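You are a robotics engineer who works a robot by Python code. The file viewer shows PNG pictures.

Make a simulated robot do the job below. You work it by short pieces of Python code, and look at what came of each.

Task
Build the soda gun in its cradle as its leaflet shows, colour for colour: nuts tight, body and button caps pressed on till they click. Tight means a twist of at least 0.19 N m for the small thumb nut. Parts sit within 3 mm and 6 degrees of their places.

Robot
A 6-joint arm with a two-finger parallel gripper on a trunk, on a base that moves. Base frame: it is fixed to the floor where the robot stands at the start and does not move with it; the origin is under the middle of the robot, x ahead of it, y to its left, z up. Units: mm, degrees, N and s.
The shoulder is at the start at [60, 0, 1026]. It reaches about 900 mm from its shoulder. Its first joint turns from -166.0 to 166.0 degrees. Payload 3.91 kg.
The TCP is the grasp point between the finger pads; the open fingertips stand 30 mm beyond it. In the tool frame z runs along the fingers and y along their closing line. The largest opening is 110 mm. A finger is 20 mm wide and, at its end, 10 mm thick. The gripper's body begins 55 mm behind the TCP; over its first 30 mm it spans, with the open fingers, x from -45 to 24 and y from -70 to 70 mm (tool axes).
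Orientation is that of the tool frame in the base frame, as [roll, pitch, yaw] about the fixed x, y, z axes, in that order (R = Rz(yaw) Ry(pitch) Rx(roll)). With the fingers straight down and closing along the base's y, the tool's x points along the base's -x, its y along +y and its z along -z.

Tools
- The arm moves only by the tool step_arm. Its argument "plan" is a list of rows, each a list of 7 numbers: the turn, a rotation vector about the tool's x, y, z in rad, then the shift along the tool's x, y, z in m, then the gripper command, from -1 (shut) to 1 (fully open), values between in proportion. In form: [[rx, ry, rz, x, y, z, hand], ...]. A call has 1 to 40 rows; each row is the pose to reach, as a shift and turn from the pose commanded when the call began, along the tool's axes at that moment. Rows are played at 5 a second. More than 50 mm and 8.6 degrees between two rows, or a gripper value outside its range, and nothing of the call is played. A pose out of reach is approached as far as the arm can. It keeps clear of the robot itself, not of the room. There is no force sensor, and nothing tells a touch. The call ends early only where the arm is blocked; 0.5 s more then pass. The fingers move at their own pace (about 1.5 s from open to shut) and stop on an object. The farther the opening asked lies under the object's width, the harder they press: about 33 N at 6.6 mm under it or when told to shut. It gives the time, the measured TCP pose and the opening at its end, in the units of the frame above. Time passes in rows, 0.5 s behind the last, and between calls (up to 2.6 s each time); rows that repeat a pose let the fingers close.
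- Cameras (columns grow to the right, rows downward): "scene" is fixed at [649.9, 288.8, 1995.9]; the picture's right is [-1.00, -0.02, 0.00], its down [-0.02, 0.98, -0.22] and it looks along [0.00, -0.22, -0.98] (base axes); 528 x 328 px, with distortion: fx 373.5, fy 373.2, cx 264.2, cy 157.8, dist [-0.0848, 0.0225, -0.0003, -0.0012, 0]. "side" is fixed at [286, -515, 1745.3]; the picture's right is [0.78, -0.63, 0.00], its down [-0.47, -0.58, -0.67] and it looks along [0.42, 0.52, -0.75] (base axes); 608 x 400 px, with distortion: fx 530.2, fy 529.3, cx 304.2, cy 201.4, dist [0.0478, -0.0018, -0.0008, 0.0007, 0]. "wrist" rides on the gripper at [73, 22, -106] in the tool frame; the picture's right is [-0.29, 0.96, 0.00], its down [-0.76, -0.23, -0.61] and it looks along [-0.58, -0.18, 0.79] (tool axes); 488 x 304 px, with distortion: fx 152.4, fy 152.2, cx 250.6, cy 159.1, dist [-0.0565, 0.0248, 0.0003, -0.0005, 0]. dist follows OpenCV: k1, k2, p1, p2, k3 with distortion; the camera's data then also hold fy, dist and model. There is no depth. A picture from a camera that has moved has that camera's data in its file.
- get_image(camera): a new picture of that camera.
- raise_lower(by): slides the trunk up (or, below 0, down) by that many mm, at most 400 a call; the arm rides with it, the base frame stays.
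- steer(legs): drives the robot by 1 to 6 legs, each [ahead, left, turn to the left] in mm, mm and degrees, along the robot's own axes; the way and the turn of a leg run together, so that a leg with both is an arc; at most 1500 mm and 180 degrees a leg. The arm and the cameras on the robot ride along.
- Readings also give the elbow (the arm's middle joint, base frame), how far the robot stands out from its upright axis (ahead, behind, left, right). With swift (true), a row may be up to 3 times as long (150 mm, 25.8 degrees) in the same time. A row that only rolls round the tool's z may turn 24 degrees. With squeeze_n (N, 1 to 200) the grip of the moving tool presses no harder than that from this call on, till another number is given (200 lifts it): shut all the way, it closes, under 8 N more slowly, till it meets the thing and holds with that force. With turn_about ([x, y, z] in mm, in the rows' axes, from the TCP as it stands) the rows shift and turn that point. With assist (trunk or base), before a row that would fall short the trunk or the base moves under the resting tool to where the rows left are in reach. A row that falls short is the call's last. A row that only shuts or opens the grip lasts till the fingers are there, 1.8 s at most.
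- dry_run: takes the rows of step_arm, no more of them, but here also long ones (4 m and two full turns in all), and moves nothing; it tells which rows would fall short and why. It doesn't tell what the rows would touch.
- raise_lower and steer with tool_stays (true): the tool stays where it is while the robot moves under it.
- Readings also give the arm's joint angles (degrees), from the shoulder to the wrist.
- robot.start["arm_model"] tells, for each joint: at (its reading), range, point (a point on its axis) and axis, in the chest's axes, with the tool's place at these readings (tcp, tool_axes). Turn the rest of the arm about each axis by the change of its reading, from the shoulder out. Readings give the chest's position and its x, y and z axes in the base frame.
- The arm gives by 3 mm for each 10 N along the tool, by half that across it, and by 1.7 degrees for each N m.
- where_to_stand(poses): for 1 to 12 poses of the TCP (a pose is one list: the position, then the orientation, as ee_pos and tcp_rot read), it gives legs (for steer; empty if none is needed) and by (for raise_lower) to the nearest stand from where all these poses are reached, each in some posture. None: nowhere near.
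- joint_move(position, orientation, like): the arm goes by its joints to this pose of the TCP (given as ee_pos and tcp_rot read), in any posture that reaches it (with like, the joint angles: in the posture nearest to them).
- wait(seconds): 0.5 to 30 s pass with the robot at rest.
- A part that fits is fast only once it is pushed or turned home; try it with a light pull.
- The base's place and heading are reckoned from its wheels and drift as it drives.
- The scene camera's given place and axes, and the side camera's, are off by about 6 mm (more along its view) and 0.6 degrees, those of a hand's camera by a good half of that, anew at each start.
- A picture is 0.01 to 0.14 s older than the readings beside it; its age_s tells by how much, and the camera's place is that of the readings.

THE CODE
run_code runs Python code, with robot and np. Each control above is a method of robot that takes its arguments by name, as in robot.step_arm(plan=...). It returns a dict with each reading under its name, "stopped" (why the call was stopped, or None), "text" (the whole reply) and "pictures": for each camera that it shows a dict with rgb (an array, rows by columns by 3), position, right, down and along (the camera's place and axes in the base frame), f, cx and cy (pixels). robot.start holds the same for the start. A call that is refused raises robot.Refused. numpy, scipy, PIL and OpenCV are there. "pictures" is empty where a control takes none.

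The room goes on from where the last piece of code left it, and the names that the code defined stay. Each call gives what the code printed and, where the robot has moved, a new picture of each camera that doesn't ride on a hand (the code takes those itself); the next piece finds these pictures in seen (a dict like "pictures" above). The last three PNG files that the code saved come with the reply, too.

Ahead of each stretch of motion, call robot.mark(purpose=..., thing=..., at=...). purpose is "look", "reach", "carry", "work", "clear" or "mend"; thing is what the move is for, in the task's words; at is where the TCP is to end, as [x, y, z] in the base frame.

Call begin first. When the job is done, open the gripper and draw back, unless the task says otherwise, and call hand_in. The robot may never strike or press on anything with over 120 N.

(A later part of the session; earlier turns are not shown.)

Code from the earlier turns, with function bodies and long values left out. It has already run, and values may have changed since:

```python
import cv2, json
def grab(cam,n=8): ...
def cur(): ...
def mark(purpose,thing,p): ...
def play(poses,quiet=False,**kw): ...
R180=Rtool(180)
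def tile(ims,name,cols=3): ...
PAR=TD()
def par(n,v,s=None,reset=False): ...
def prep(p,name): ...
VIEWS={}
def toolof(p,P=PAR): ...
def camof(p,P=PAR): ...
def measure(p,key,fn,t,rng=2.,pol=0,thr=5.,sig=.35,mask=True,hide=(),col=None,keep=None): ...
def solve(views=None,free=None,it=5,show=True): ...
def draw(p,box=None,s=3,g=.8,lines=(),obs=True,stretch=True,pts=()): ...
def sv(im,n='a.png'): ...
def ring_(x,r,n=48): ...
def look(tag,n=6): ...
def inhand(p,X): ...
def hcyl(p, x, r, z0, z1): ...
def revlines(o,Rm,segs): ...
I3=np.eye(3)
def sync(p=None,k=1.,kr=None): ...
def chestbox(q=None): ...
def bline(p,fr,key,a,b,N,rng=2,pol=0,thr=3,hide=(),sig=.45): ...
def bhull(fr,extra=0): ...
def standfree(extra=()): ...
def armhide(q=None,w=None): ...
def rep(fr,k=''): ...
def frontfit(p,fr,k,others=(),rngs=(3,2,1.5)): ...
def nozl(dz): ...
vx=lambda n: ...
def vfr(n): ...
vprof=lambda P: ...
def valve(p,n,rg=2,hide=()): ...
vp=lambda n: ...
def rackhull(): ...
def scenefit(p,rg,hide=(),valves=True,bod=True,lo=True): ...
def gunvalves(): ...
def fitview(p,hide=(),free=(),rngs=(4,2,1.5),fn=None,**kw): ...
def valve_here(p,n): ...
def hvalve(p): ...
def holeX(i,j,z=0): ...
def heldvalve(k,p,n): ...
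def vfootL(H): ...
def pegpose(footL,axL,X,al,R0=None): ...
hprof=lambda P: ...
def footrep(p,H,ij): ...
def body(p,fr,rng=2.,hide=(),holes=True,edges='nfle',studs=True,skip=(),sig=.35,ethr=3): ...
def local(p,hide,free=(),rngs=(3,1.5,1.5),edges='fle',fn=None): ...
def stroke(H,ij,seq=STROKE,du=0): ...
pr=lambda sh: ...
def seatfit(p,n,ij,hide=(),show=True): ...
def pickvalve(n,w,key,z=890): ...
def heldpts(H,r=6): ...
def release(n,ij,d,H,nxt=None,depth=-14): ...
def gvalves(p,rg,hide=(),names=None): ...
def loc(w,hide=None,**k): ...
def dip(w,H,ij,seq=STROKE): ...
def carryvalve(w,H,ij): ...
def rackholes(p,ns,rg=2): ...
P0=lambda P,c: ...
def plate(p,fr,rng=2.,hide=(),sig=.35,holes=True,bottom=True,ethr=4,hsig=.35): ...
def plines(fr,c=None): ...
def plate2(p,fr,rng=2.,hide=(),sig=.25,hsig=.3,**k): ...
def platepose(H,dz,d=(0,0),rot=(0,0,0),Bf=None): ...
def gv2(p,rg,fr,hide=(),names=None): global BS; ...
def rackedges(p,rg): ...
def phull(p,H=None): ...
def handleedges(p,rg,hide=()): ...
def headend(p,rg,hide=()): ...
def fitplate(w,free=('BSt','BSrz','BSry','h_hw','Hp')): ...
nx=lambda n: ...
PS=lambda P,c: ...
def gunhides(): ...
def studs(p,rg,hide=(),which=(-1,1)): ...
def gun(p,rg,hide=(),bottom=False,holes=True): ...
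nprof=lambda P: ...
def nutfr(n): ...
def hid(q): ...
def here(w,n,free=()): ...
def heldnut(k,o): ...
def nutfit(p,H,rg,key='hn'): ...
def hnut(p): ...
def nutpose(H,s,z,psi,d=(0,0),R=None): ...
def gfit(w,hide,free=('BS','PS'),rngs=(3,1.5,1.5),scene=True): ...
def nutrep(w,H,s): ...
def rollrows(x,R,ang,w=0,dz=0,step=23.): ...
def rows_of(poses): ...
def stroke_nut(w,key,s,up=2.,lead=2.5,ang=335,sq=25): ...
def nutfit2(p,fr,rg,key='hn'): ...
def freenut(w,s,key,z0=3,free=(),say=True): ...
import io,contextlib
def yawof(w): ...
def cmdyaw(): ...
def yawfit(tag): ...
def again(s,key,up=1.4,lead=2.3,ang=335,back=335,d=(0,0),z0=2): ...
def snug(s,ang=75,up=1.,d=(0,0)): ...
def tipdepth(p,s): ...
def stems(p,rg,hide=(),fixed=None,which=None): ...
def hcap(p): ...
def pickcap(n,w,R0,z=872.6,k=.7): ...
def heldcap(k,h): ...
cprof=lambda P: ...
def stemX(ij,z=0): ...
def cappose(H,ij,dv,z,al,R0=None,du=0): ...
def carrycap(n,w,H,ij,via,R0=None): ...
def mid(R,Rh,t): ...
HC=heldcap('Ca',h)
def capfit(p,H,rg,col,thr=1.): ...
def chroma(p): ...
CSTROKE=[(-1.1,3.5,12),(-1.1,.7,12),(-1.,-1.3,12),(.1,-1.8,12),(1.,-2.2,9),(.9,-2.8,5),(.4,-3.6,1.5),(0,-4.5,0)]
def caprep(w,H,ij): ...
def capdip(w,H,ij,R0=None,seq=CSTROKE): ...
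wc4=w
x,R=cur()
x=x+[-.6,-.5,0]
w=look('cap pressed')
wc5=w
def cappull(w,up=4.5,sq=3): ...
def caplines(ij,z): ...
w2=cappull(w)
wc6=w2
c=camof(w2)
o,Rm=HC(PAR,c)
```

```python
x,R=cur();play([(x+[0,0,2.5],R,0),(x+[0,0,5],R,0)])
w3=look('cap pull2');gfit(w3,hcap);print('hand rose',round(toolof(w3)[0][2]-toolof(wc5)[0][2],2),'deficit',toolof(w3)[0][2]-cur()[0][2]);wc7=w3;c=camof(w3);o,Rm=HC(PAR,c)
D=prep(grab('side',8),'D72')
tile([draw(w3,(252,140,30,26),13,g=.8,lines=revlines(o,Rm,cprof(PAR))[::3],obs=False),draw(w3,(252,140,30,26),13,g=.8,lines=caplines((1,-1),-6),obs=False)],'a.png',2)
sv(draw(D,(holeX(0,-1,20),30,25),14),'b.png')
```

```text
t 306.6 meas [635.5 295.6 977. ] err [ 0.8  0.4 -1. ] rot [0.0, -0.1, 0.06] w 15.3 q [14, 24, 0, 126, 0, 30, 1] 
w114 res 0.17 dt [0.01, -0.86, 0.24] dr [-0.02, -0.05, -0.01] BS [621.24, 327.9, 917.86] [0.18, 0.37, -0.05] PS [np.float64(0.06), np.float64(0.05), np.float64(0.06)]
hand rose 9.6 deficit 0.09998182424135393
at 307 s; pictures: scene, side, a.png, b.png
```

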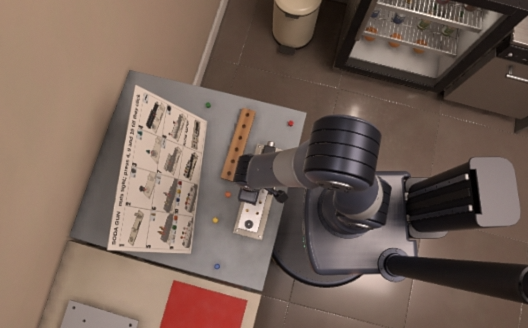

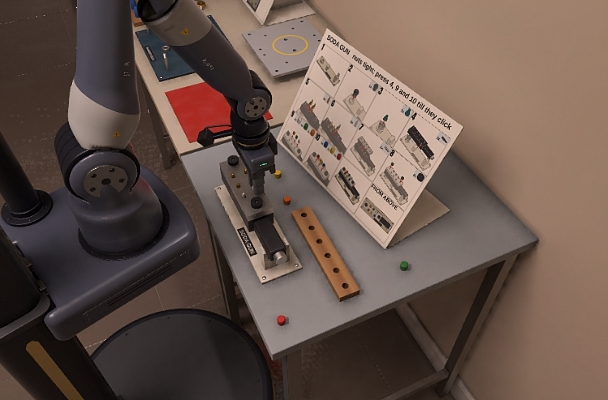

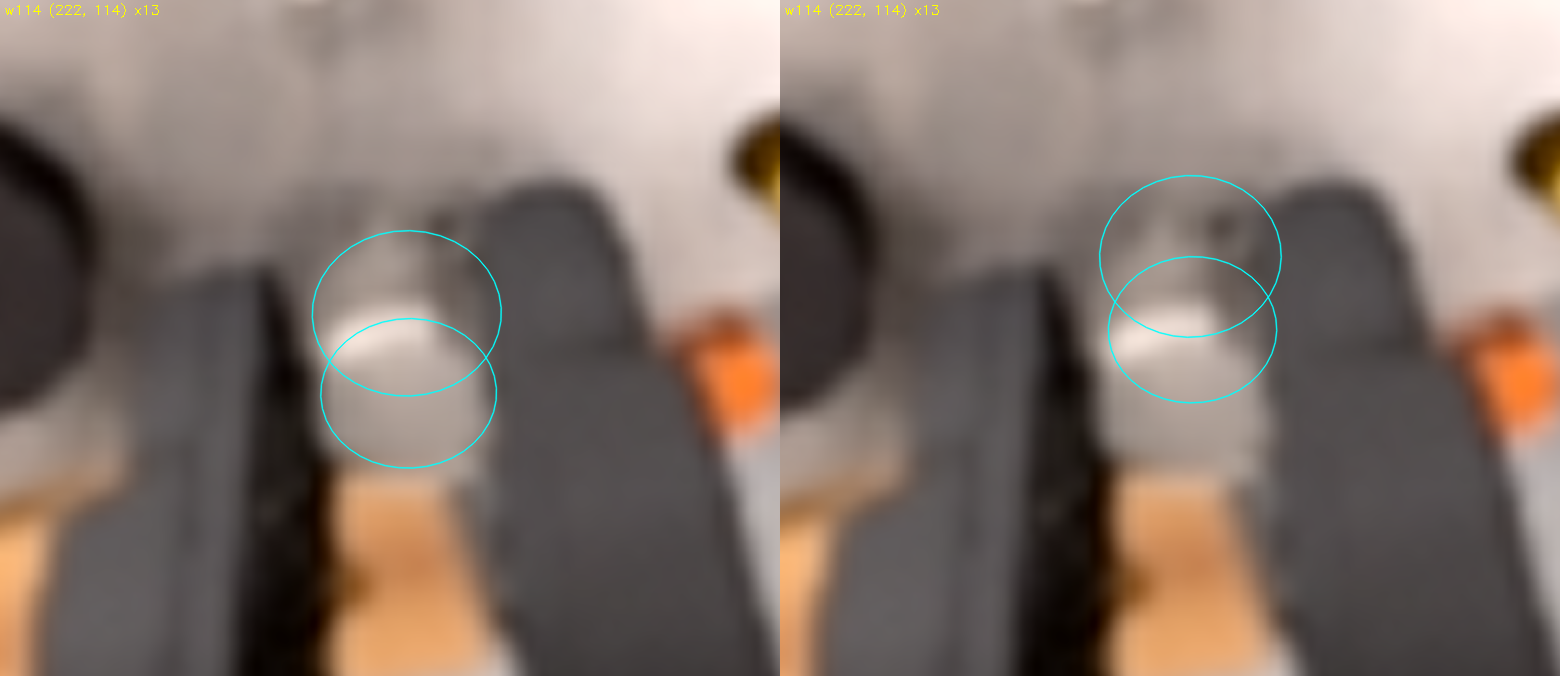

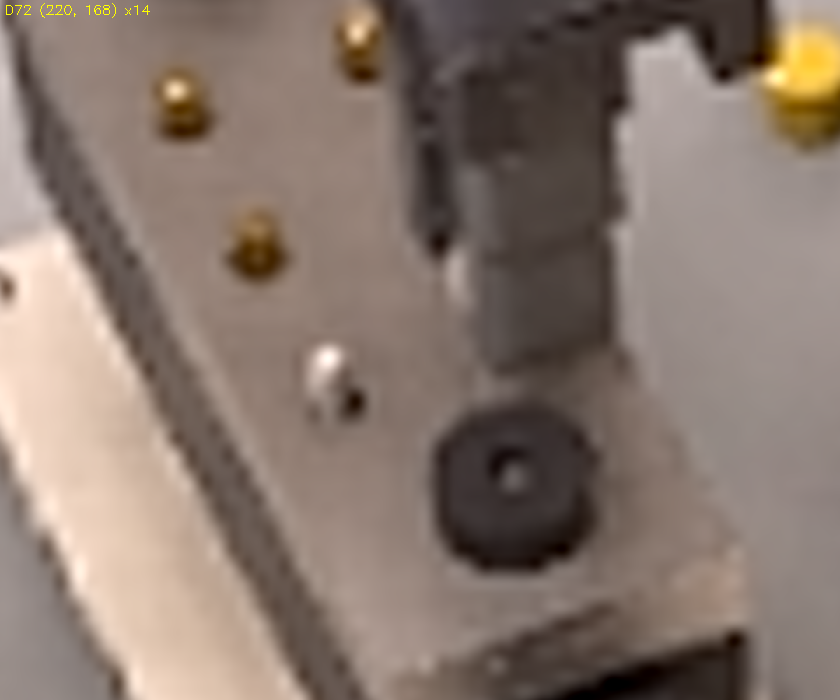

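```python
def onaxis(w,ij,col=None,pol=0,z0=-4,thr=2,say=True,o0=None):
    """height of a cap that is concentric with its stem, from its far rim"""
    par('Kz',z0,5,True);par('Kx',0,.05,True);par('Ky',0,.05,True);X=stemX(ij) if o0 is None else o0
    fr=lambda P,c:(X+[P['Kx'],P['Ky'],P['Kz']],I3);q=dict(w);q['obs']={};c=camof(w);d=c['position']-X;a=np.arctan2(d[1],d[0])
    for rg in(3,1.5):
        measure(q,'cfar',lambda P,c,t:fr(P,c)[0]+np.c_[(P['cap_r']-.2)*np.cos(t),(P['cap_r']-.2)*np.sin(t),P['cap_h']-.4+0*t],a+np.pi+np.linspace(-1.2,1.2,25),rg,pol,thr,.35,col=col)
        solve([q],lambda a:a[0]=='K',show=False)
    if say: print(w['name'],'on-axis base z',round(PAR['Kz'],2),'in hand',inhand(w,fr(PAR,None)[0]).round(2).tolist(),'n',len(q['obs']['cfar']['t']))
    return q
ims=[]
for p,z0 in((wc4,-4.5),(wc5,-4.5),(wc6,-1),(wc7,5)):
    with contextlib.redirect_stdout(io.StringIO()): gfit(p,hcap)
    q=onaxis(p,(1,-1),[1,0,-1],1,z0);ims.append(draw(q,(252,140,18,20),13));print('   tool - stem',(toolof(p)[0]-stemX((1,-1))).round(2).tolist(),q['obs']['cfar']['uv'][:,1].max().round(2))
tile(ims,'a.png',4)
```

```text
w111 on-axis base z -3.98 in hand [0.3, -0.78, 33.28] n 5
   tool - stem [0.26, 0.82, 29.29] 149.62
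w112 on-axis base z -4.21 in hand [0.2, -0.32, 31.5] n 5
   tool - stem [0.03, 0.34, 27.29] 150.45
w113 on-axis base z -0.49 in hand [0.04, 0.85, 30.66] n 6
   tool - stem [-0.01, -0.88, 30.17] 150.81
w114 on-axis base z 5.0 in hand [-0.73, 0.51, 31.91] n 6
   tool - stem [-0.8, -0.52, 36.91] 150.73
at 307 s; pictures: a.png
```

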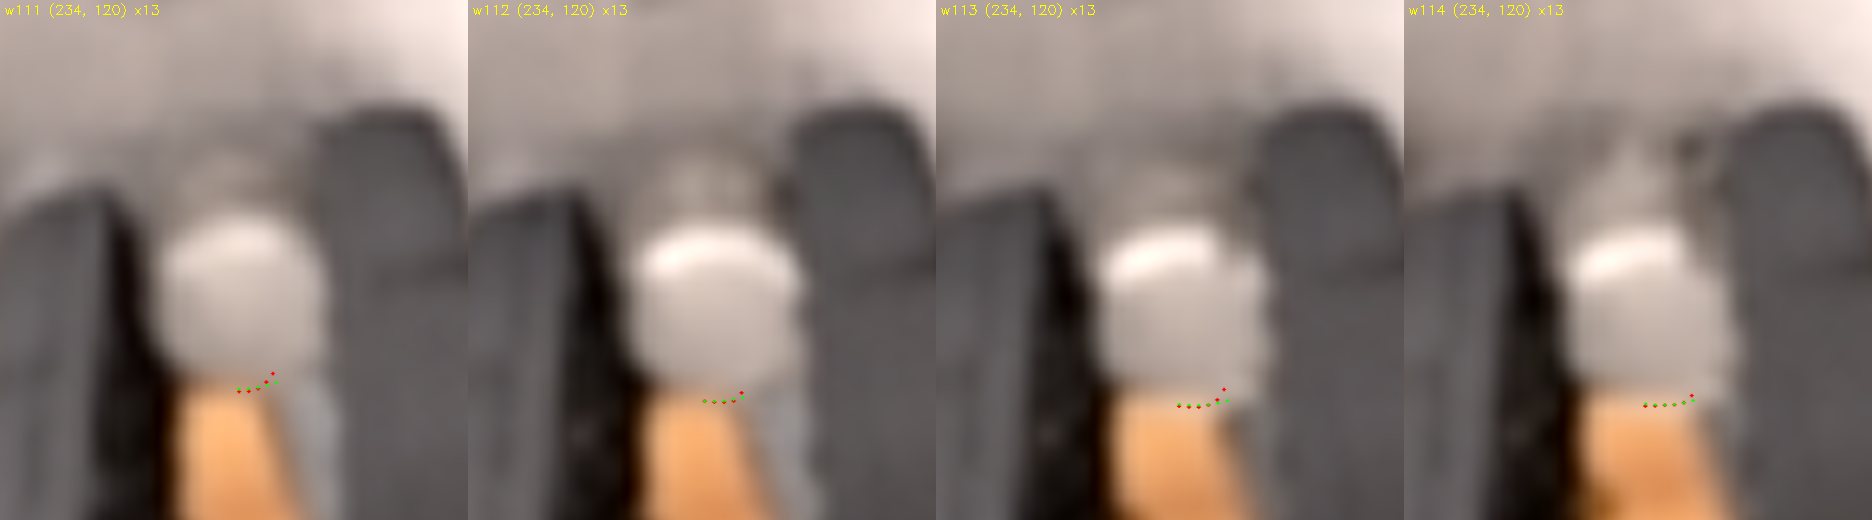

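```python
HC=heldcap('Cb',np.array([.1,0,31.1]));w=wc7;gfit(w,hcap)
mark('mend','white button cap',cappose(HC,(1,-1),0,-4.3,0)[0])
sync(w,k=1,kr=.5)
seq=[(-.6,4.5,5),(-1.1,2.5,10),(-1.1,.5,10),(-1.,-1.3,10),(.1,-1.8,10),(1.,-2.2,8),(.9,-2.8,4),(.4,-3.6,1.5),(0,-4.8,0),(0,-6.3,0)]
play([(*cappose(HC,(1,-1),*a),0) for a in seq],squeeze_n=200)
w=look('cap on2');wc8=w;gfit(w,hcap);d=caprep(w,HC,(1,-1));q=onaxis(w,(1,-1),[1,0,-1],1)
sv(draw(q,(252,140,30,26),13))
```

```text
w114 res 0.17 dt [0.01, -0.86, 0.24] dr [-0.02, -0.05, -0.01] BS [621.24, 327.9, 917.86] [0.18, 0.37, -0.05] PS [np.float64(0.06), np.float64(0.05), np.float64(0.06)]
true-cmd [0.65, -0.08, 0.1] rot [0.0, -0.14, 0.07]
t 308.8 meas [636.9 297.3 967.7] err [0.7 1.7 1.7] rot [-0.1, 0.0, -0.14] w 14.8 q [13, 27, 0, 126, 0, 28, 2] 
w115 res 0.18 dt [-0.37, -1.39, -0.44] dr [-0.01, -0.01, 0.02] BS [621.21, 327.9, 917.89] [0.16, 0.39, -0.09] PS [np.float64(0.05), np.float64(0.05), np.float64(0.05)]
cap base - stem top [0.47, 0.41, -4.26] cmd deficit 2.07
w115 on-axis base z -3.59 in hand [0.57, -0.41, 30.43] n 5
at 309 s; pictures: scene, side, a.png
```

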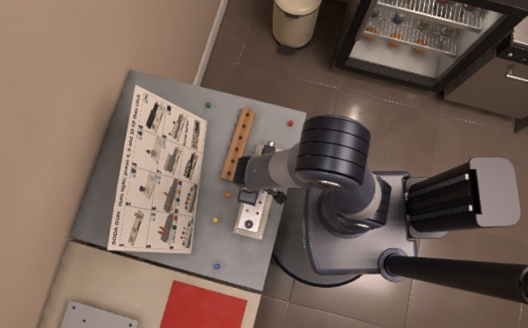

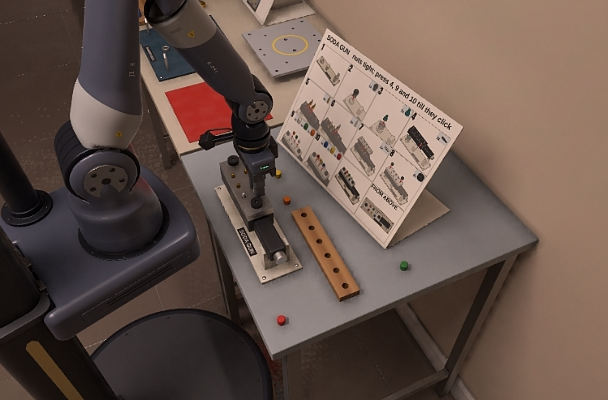

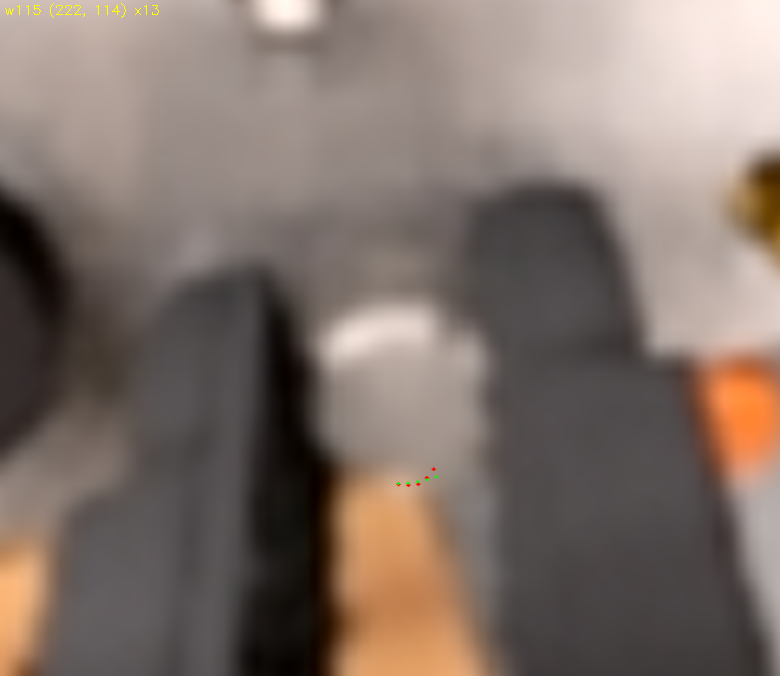

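```python
x,R=cur();x=x+[-.3,-.3,2]
play([(x,R,22),(x+[0,0,9],R,22),(x+[0,0,17],R,22)])
w=look('cap free');wc9=w;gfit(w,lambda w:[hcyl(w,[0,0],9,30,52)]);q=onaxis(w,(1,-1),[1,0,-1],1)
D=prep(grab('side',8),'D73')
tile([draw(w,(252,135,30,26),13,obs=False),draw(w,(252,135,30,26),13,lines=caplines((1,-1),-4),obs=False)],'a.png',2)
sv(draw(D,(holeX(0,-1,20),30,25),14,lines=caplines((1,-1),-4)),'b.png')
```

```text
t 309.8 meas [637.1 294.7 985.6] err [ 1.3 -0.6  0.6] rot [-0.1, -0.1, -0.14] w 21.7 q [14, 23, 0, 125, 0, 32, 2] 
w116 res 0.16 dt [-1.28, -0.04, -0.7] dr [-0.01, -0.01, 0.0] BS [621.27, 327.95, 917.87] [0.17, 0.37, -0.07] PS [np.float64(0.07), np.float64(0.07), np.float64(0.05)]
w116 on-axis base z 1.15 in hand [-0.55, 1.14, 43.05] n 14
at 310 s; pictures: scene, side, a.png, b.png
```

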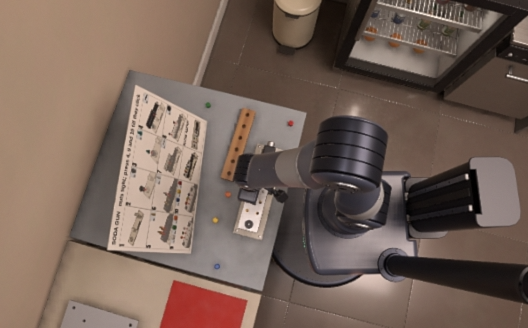

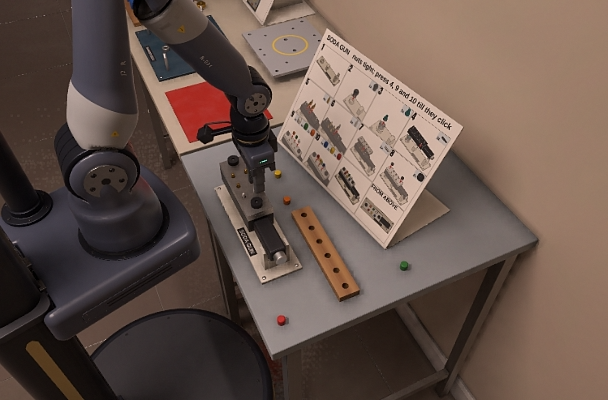

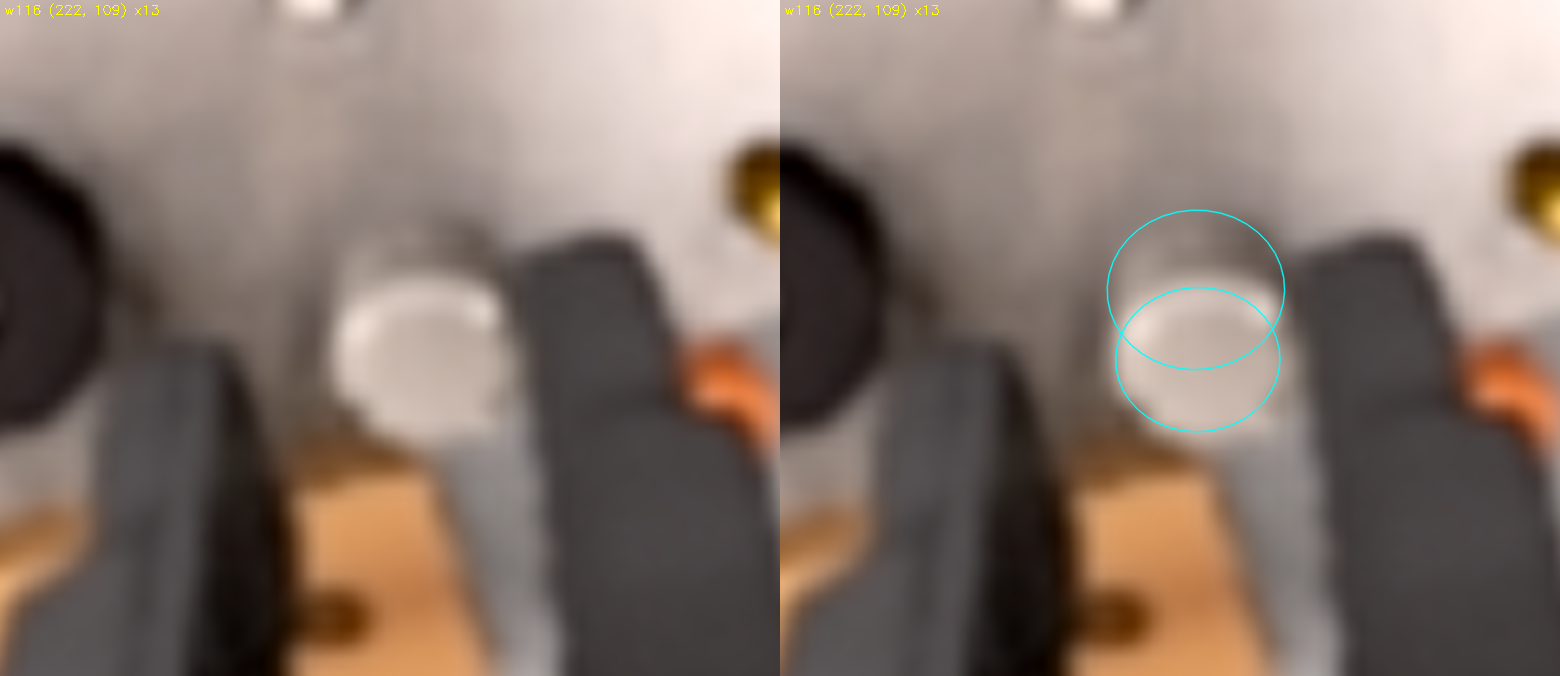

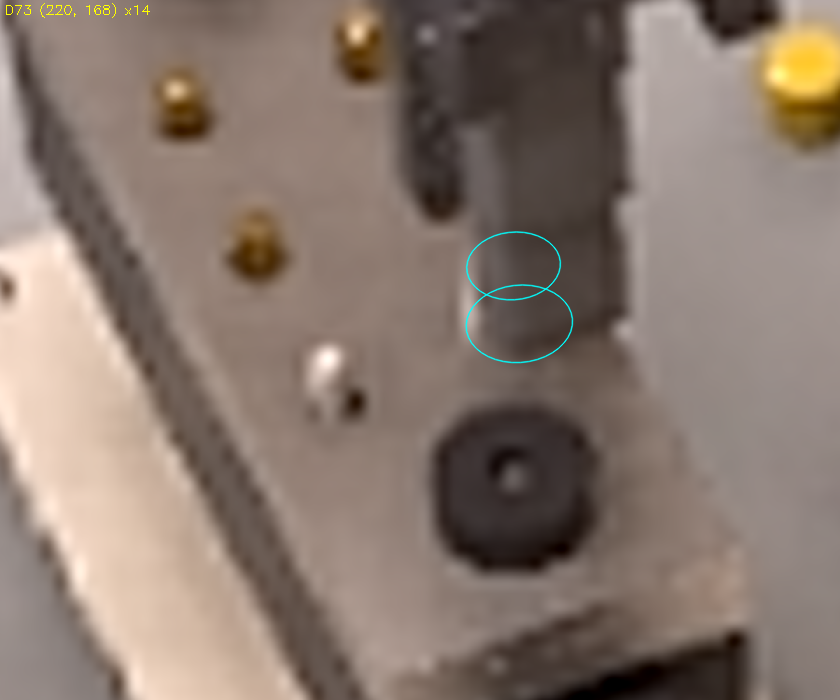

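```python
sync(w,k=1,kr=.5)
def tipat(ij,z,R=None): return (stemX(ij,z+30),R180 if R is None else R)
def ctop(p): return [hcyl(p,[0,0],9,28,45)]
mark('work','white button cap',tipat((1,-1),8)[0])
x,R=cur()
play([(x,R,0)]+[(*tipat((1,-1),z),0) for z in(11,8,5,2)])
w=look('press22');wd1=w;gfit(w,ctop);print('tips over stem top',(toolof(w)[0]-stemX((1,-1),30)).round(2).tolist())
a=draw(w,(252,135,30,26),13,obs=False)
play([(*tipat((1,-1),z),0) for z in(-1,-3.5,-6)])
w=look('press45');wd2=w;gfit(w,ctop);print('tips over stem top',(toolof(w)[0]-stemX((1,-1),30)).round(2).tolist())
tile([a,draw(w,(252,135,30,26),13,obs=False)],'a.png',2)
```

```text
true-cmd [-0.38, -0.67, 0.42] rot [-0.16, -0.12, -0.04]
t 311.5 meas [637.7 298.2 981.3] err [1.4 2.6 8.1] rot [-0.3, -0.2, -0.14] w 0.0 q [13, 24, 0, 125, 0, 30, 2] 
w117 res 0.18 dt [-0.08, -1.27, -0.56] dr [0.05, -0.04, 0.05] BS [621.37, 327.93, 917.79] [0.11, 0.28, -0.06] PS [np.float64(0.09), np.float64(0.06), np.float64(0.06)]
tips over stem top [1.2, 0.5, 9.7]
t 312.4 meas [637.5 297.8 981.1] err [ 1.2  2.1 15.9] rot [0.1, -0.4, -0.04] w 0.0 q [13, 24, 0, 125, 0, 30, 2] 
w118 res 0.18 dt [-0.11, -1.36, -0.57] dr [-0.22, -0.05, -0.04] BS [621.43, 327.85, 917.82] [0.13, 0.42, -0.0] PS [np.float64(0.11), np.float64(0.04), np.float64(0.08)]
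tips over stem top [0.8, 0.24, 9.53]
at 312 s; pictures: scene, side, a.png
```

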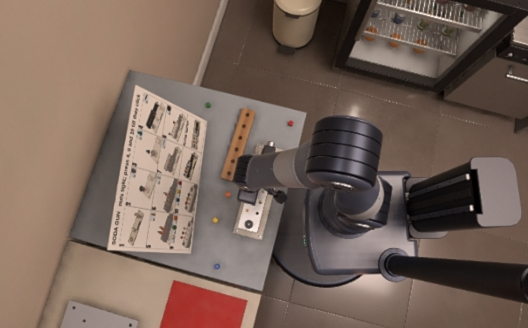

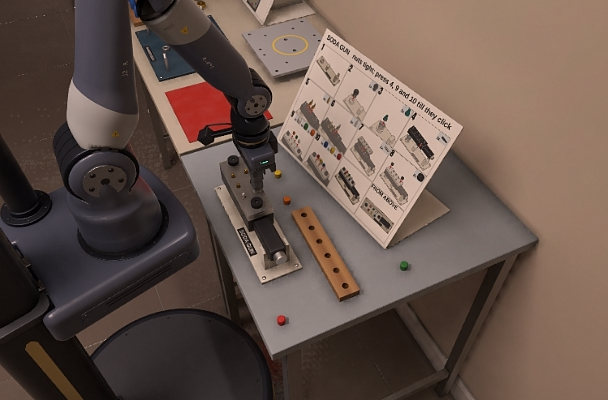

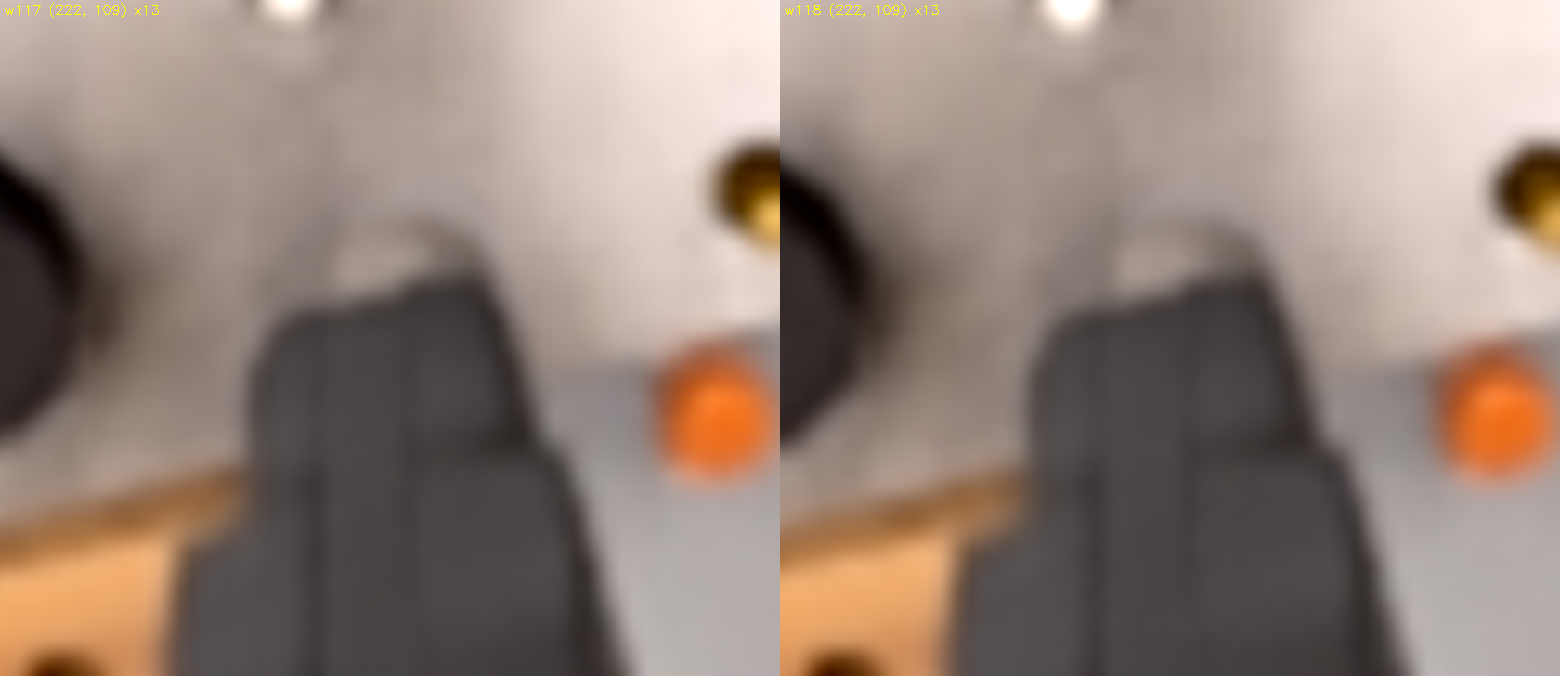

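```python
ij=(1,-1)
play([(*tipat(ij,3),0),(*tipat(ij,11),0),(*tipat(ij,12),22),(*tipat(ij,12),22),(*tipat(ij,4),22),(*tipat(ij,-1.5),21)])
w=look('astride');wd3=w;gfit(w,hcap);print('tips over stem top',(toolof(w)[0]-stemX(ij,30)).round(2).tolist())
ims=[draw(w,(252,138,24,24),12,lines=caplines(ij,-3.3),obs=False)]
sync(w,k=(1,1,0),kr=0)
play([(*tipat(ij,-1.5),0)],squeeze_n=1.5)
w=look('soft grip');wd4=w;gfit(w,hcap);print('tips over stem top',(toolof(w)[0]-stemX(ij,30)).round(2).tolist())
ims+=[draw(w,(252,138,24,24),12,lines=caplines(ij,-3.3),obs=False)]
play([(*tipat(ij,z),0) for z in(1,3.5,5.5)])
w=look('soft pull');wd5=w;gfit(w,hcap);print('tips over stem top',(toolof(w)[0]-stemX(ij,30)).round(2).tolist())
ims+=[draw(w,(252,138,24,24),12,lines=caplines(ij,-3.3),obs=False)]
tile(ims,'a.png',3)
```

```text
t 314.1 meas [636.8 298.9 968.4] err [ 0.3  3.3 -1.3] rot [-0.1, 0.1, -0.14] w 20.8 q [13, 27, 0, 126, 0, 28, 2] 
w119 res 0.16 dt [-0.63, -2.06, -0.66] dr [-0.02, -0.01, 0.0] BS [621.25, 327.82, 917.89] [0.16, 0.41, -0.06] PS [np.float64(0.06), np.float64(0.03), np.float64(0.06)]
tips over stem top [-0.17, 1.9, -2.89]
true-cmd [-0.38, 1.83, -1.33] rot [-0.1, 0.04, -0.08]
t 315.6 meas [637.2 297.4 969.4] err [ 0.9  1.9 -0.3] rot [-0.1, 0.2, -0.14] w 15.6 q [14, 27, 0, 125, 0, 28, 2] 
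w120 res 0.19 dt [-0.47, -1.11, -0.32] dr [-0.02, -0.03, 0.06] BS [621.37, 327.91, 917.91] [0.17, 0.38, -0.06] PS [np.float64(0.09), np.float64(0.06), np.float64(0.06)]
tips over stem top [0.35, -0.29, -2.14]
t 316.6 meas [636.2 297.2 974.2] err [-0.2  1.6 -2.5] rot [-0.2, 0.2, -0.14] w 15.6 q [13, 25, 0, 125, 0, 29, 2] 
w121 res 0.19 dt [-0.17, -0.84, 0.36] dr [0.01, -0.02, 0.03] BS [621.39, 327.8, 917.88] [0.17, 0.36, -0.15] PS [np.float64(0.1), np.float64(0.03), np.float64(0.03)]
tips over stem top [0.02, 0.22, 3.26]
at 317 s; pictures: scene, side, a.png
```

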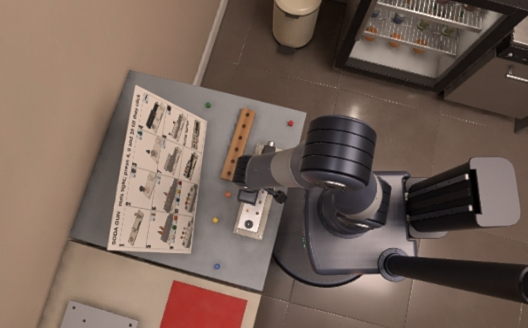

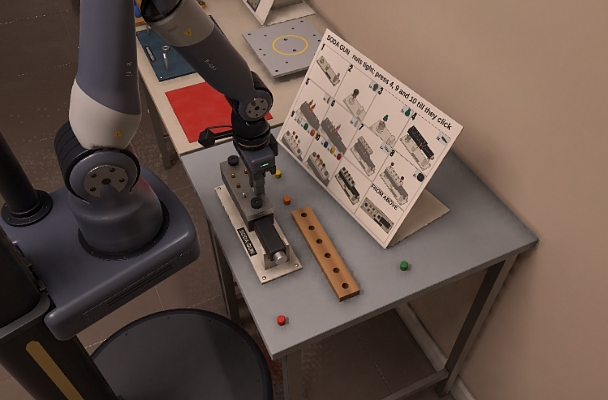

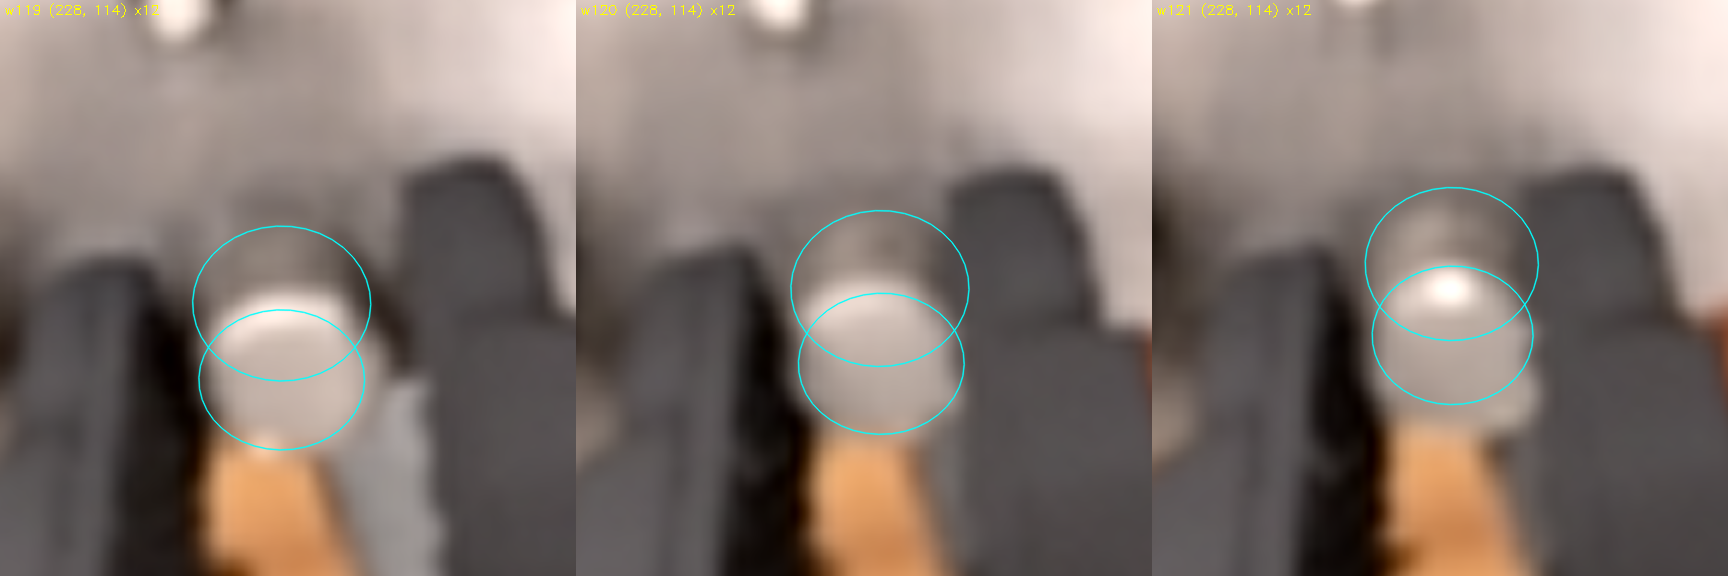

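```python
play([(*tipat(ij,z),0) for z in(7.5,9.5)])
w=look('soft pull2');wd6=w;gfit(w,hcap);print('tips over stem top',(toolof(w)[0]-stemX(ij,30)).round(2).tolist())
ims=[draw(p,(252,134,24,28),14,obs=False,lines=[ring_(stemX(ij,z),r) for z,r in((-7.5,3.7),)]) for p in(wd5,wd6)]
D=prep(grab('side',8),'D74')
tile(ims,'a.png',2);tile([draw(VIEWS[n],(holeX(1,-1,20),14,16),24,obs=False) for n in('D72','D74')],'b.png',2)
```

```text
t 317.4 meas [637.3 296.3 980.4] err [ 0.8  0.9 -0.3] rot [-0.1, 0.2, -0.14] w 15.6 q [14, 24, 0, 125, 0, 31, 2] 
w122 res 0.17 dt [-0.02, -0.56, -0.18] dr [-0.03, -0.04, 0.08] BS [621.33, 327.9, 917.84] [0.16, 0.45, -0.11] PS [np.float64(0.08), np.float64(0.05), np.float64(0.04)]
tips over stem top [1.2, -0.34, 8.4]
at 317 s; pictures: scene, side, a.png, b.png
```

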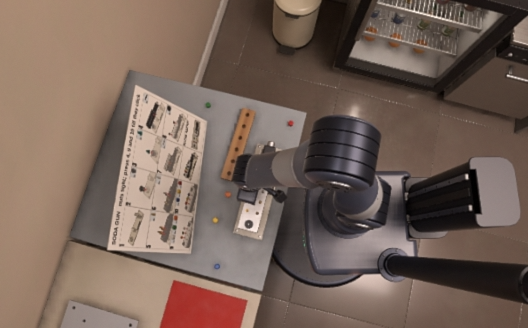

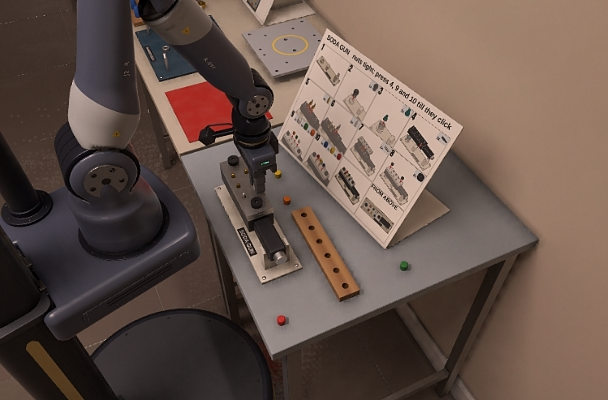

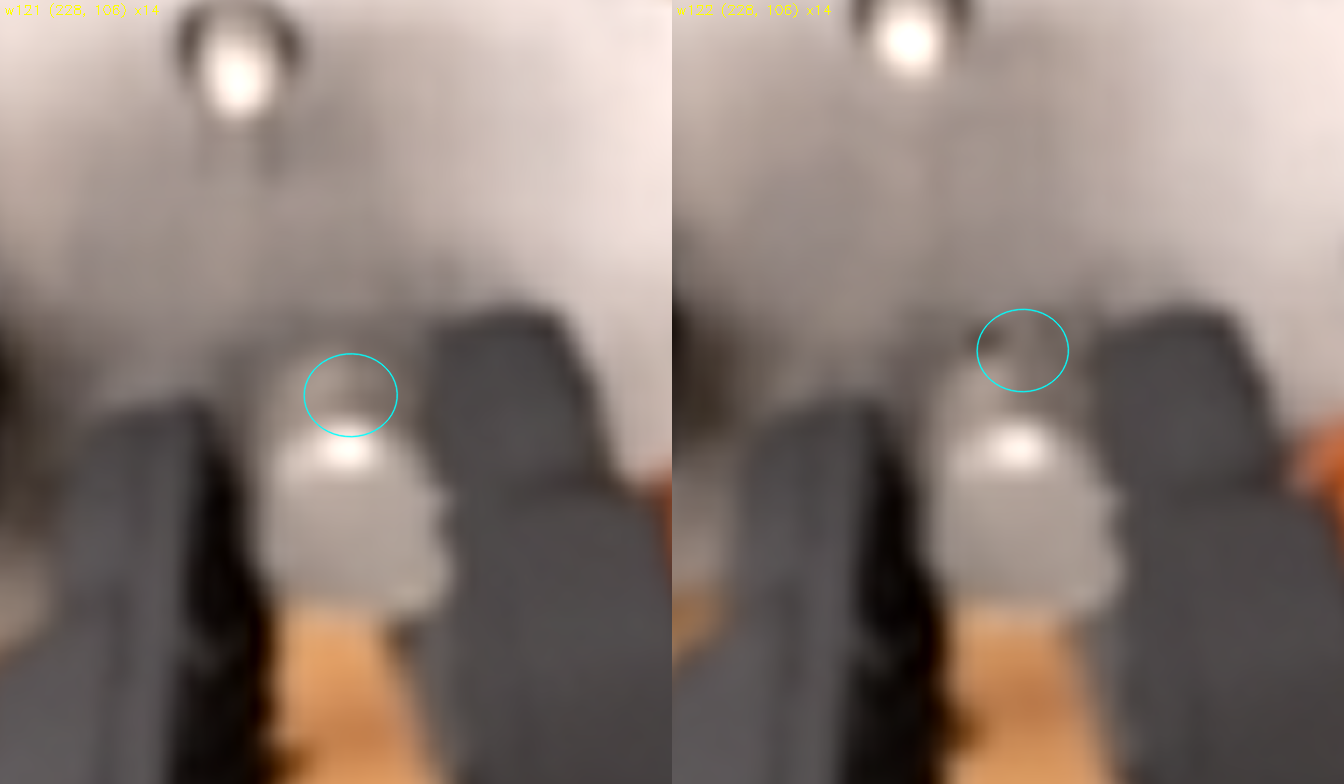

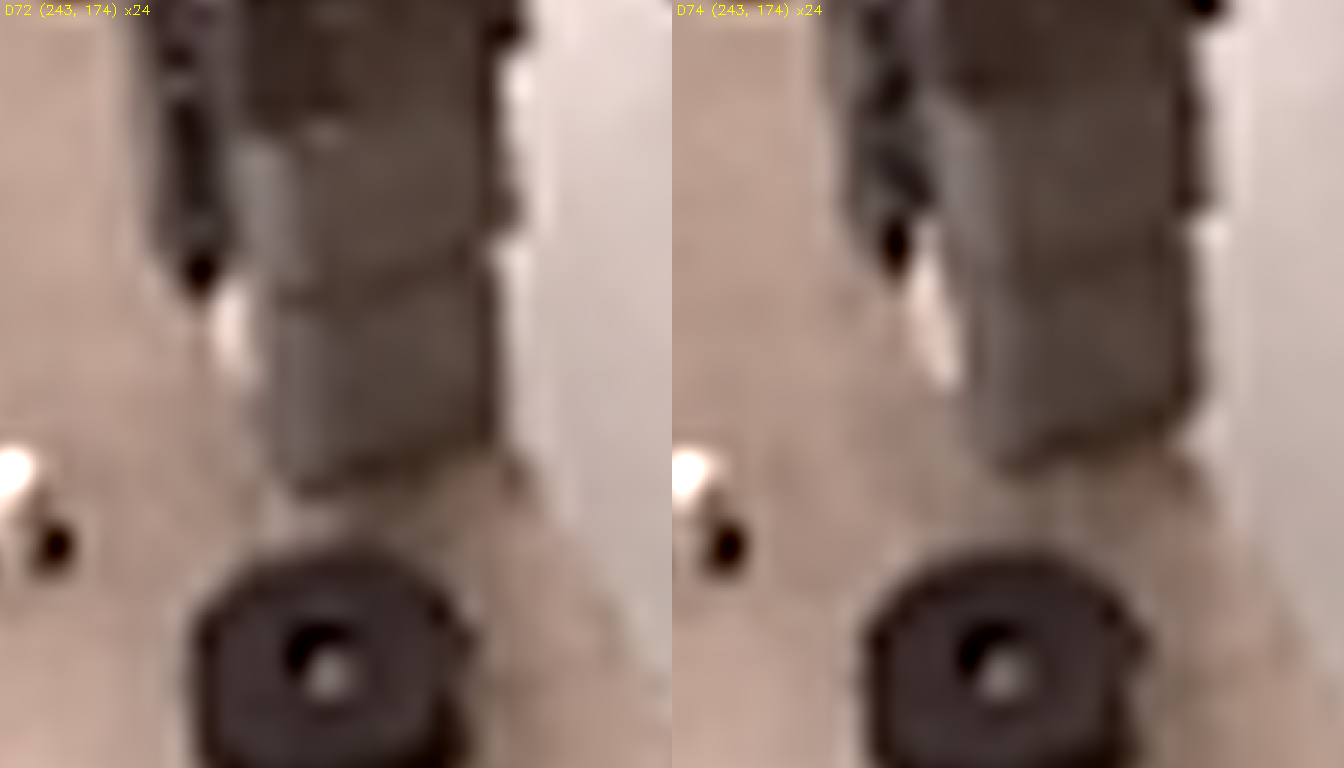

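```python
gfit(wd4,hcap);print(inhand(wd4,stemX(ij,-3.6)).round(2).tolist())
HC=heldcap('Cc',np.array([.35,0,31.5]));PAR['Ccy']=-.1
PAR['m1-1x']=0;PAR['m1-1y']=0.15
gfit(w,hcap);sync(w,k=1,kr=.7)
mark('mend','white button cap',cappose(HC,ij,0,-4,0)[0])
x,R=cur();play([(x,R,0),(*cappose(HC,ij,0,4,0),0),(*cappose(HC,ij,0,2.2,0),0)],squeeze_n=200)
w=look('straight hover');wd7=w;gfit(w,hcap);d=caprep(w,HC,ij);c=camof(w);o,Rm=HC(PAR,c)
sv(draw(w,(252,138,24,24),14,lines=revlines(o,Rm,cprof(PAR))[::3],obs=False))
```

```text
w120 res 0.19 dt [-0.47, -1.11, -0.32] dr [-0.02, -0.03, 0.06] BS [621.36, 327.91, 917.91] [0.17, 0.38, -0.06] PS [np.float64(0.09), np.float64(0.06), np.float64(0.06)]
[0.51, 0.45, 31.46]
w122 res 0.17 dt [-0.02, -0.57, -0.18] dr [-0.03, -0.04, 0.08] BS [621.33, 327.9, 917.84] [0.16, 0.45, -0.11] PS [np.float64(0.08), np.float64(0.05), np.float64(0.04)]
true-cmd [1.19, -0.2, -1.16] rot [-0.16, 0.11, -0.01]
t 318.4 meas [636.3 297.  974.4] err [-0.6  1.  -0.4] rot [-0.2, 0.2, -0.14] w 14.6 q [13, 25, 0, 125, 0, 30, 2] 
w123 res 0.18 dt [-0.97, -0.22, -0.02] dr [-0.02, -0.03, 0.08] BS [621.35, 327.83, 917.88] [0.16, 0.4, -0.14] PS [np.float64(0.09), np.float64(0.03), np.float64(0.03)]
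cap base - stem top [-1.15, 0.29, 2.17] cmd deficit 0.02
at 318 s; pictures: scene, side, a.png
```

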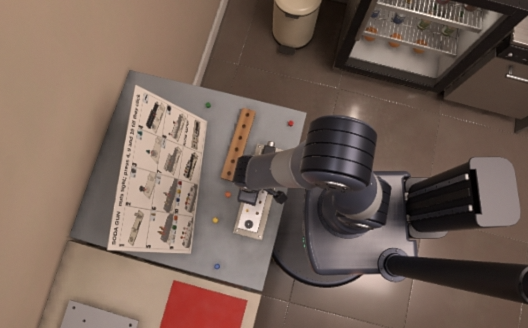

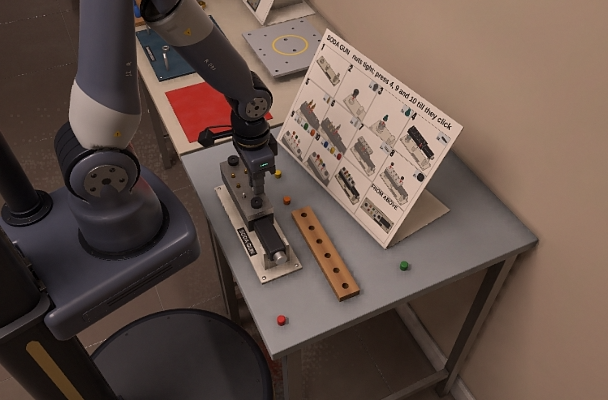

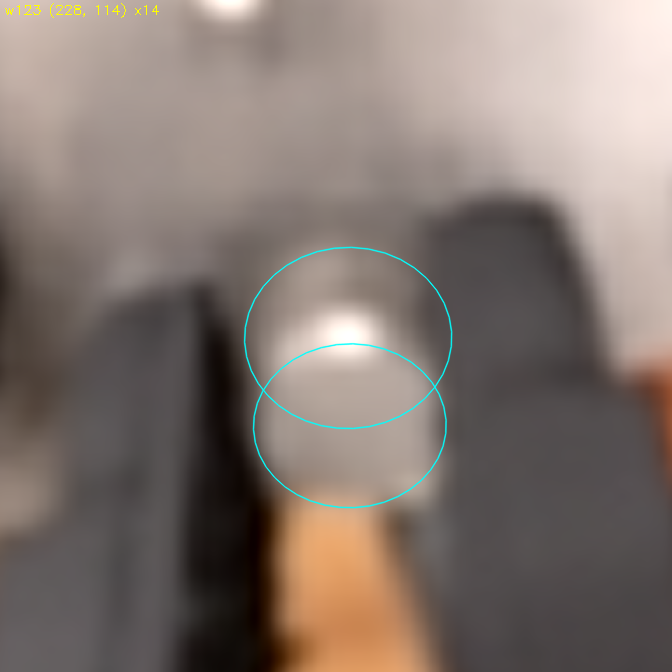

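```python
def zz(p,box=(251,141,13,16),s=16,lo=None):
    f=p['f64'];x0,y0=box[0]-box[2],box[1]-box[3];sub=f[y0:box[1]+box[3],x0:box[0]+box[2]].astype(np.float32)
    im=cv2.resize(sub,None,fx=s,fy=s,interpolation=cv2.INTER_CUBIC);m=np.median(f[140:147,248:256].mean(-1))
    im=np.clip((im-m*.45)/(m*.9)*255,0,255).astype(np.uint8);im=np.ascontiguousarray(im);cv2.putText(im,p['name'],(4,14),0,.5,(255,255,0),1);return im
tile([zz(VIEWS['w%d'%i]) for i in(110,111,112,113,115,120,121,123)],'a.png',4)
```

```text
at 318 s; pictures: a.png
```

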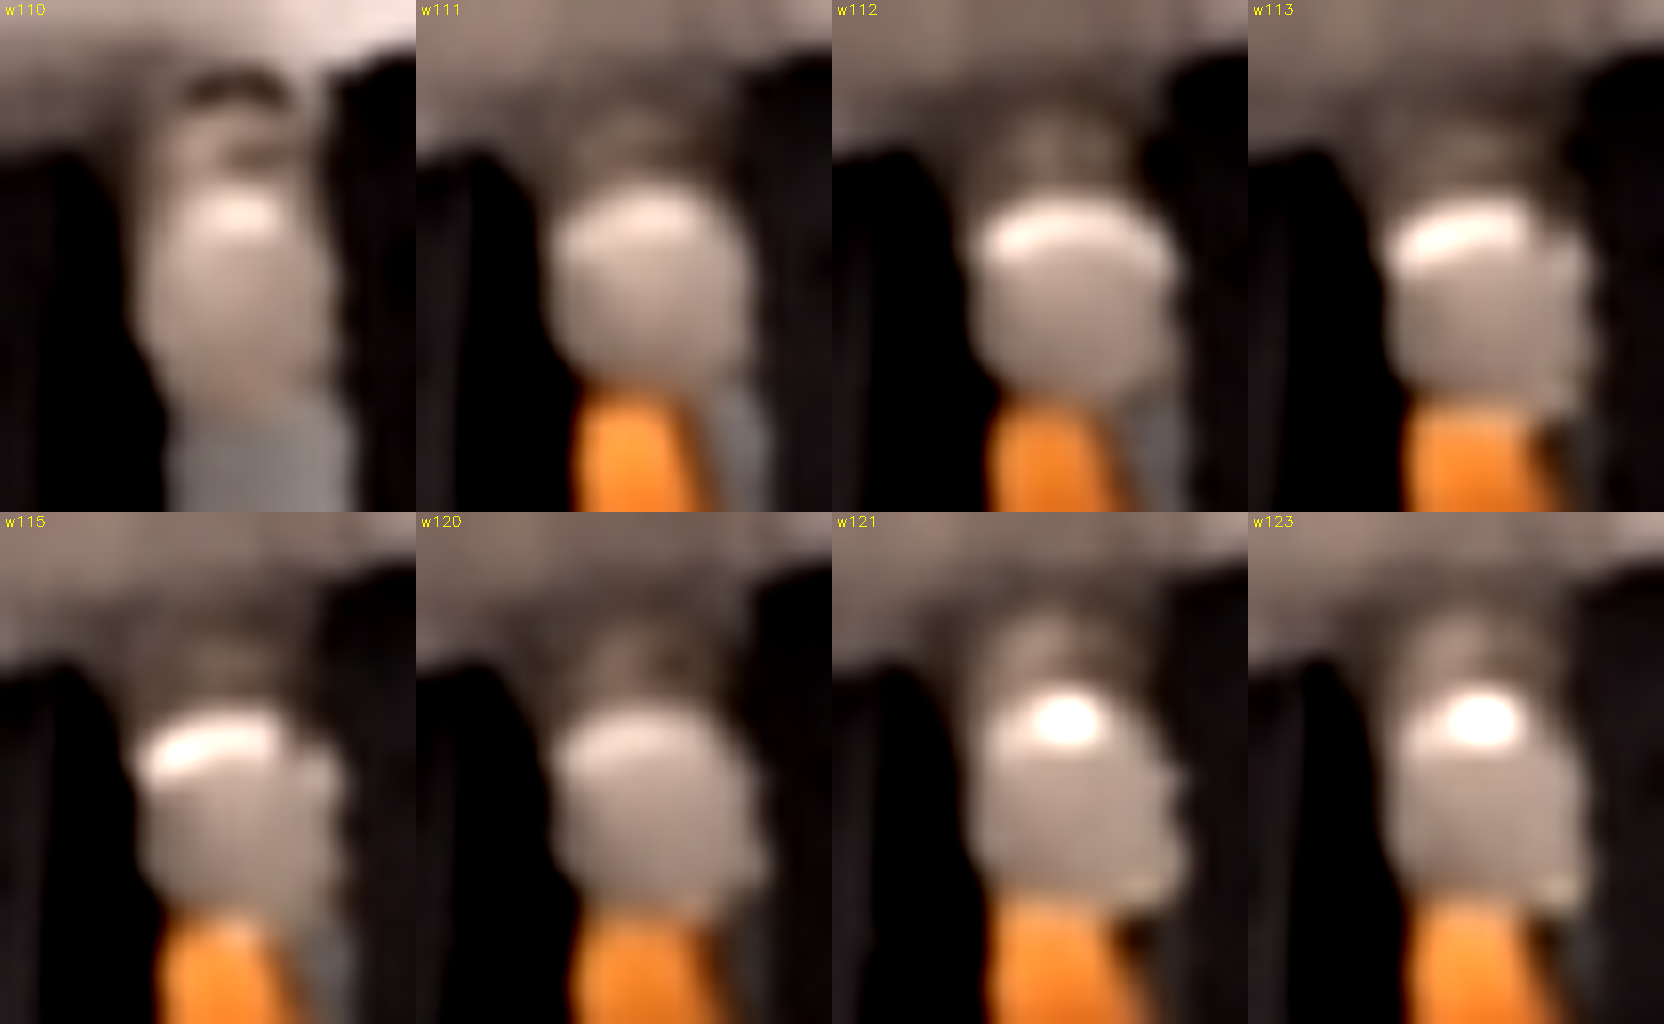

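```python
sync(w,k=(.85,.8,1),kr=.7)
play([(*cappose(HC,ij,0,z,0),0) for z in(1.8,.8)])
w=look('straight hover2');wd8=w;gfit(w,hcap);d=caprep(w,HC,ij)
```

```text
true-cmd [-1.08, 0.33, 0.02] rot [-0.19, 0.18, -0.04]
t 319.2 meas [637.2 296.1 974. ] err [0.4 0.2 0.5] rot [0.2, -0.0, -0.14] w 14.6 q [14, 26, 0, 125, 0, 29, 1] 
w124 res 0.17 dt [-0.17, -0.66, -0.5] dr [-0.01, -0.03, 0.13] BS [621.39, 327.85, 917.87] [0.15, 0.35, -0.14] PS [np.float64(0.1), np.float64(0.04), np.float64(0.03)]
cap base - stem top [0.39, -0.69, 0.44] cmd deficit -0.35
at 319 s; pictures: scene, side
```

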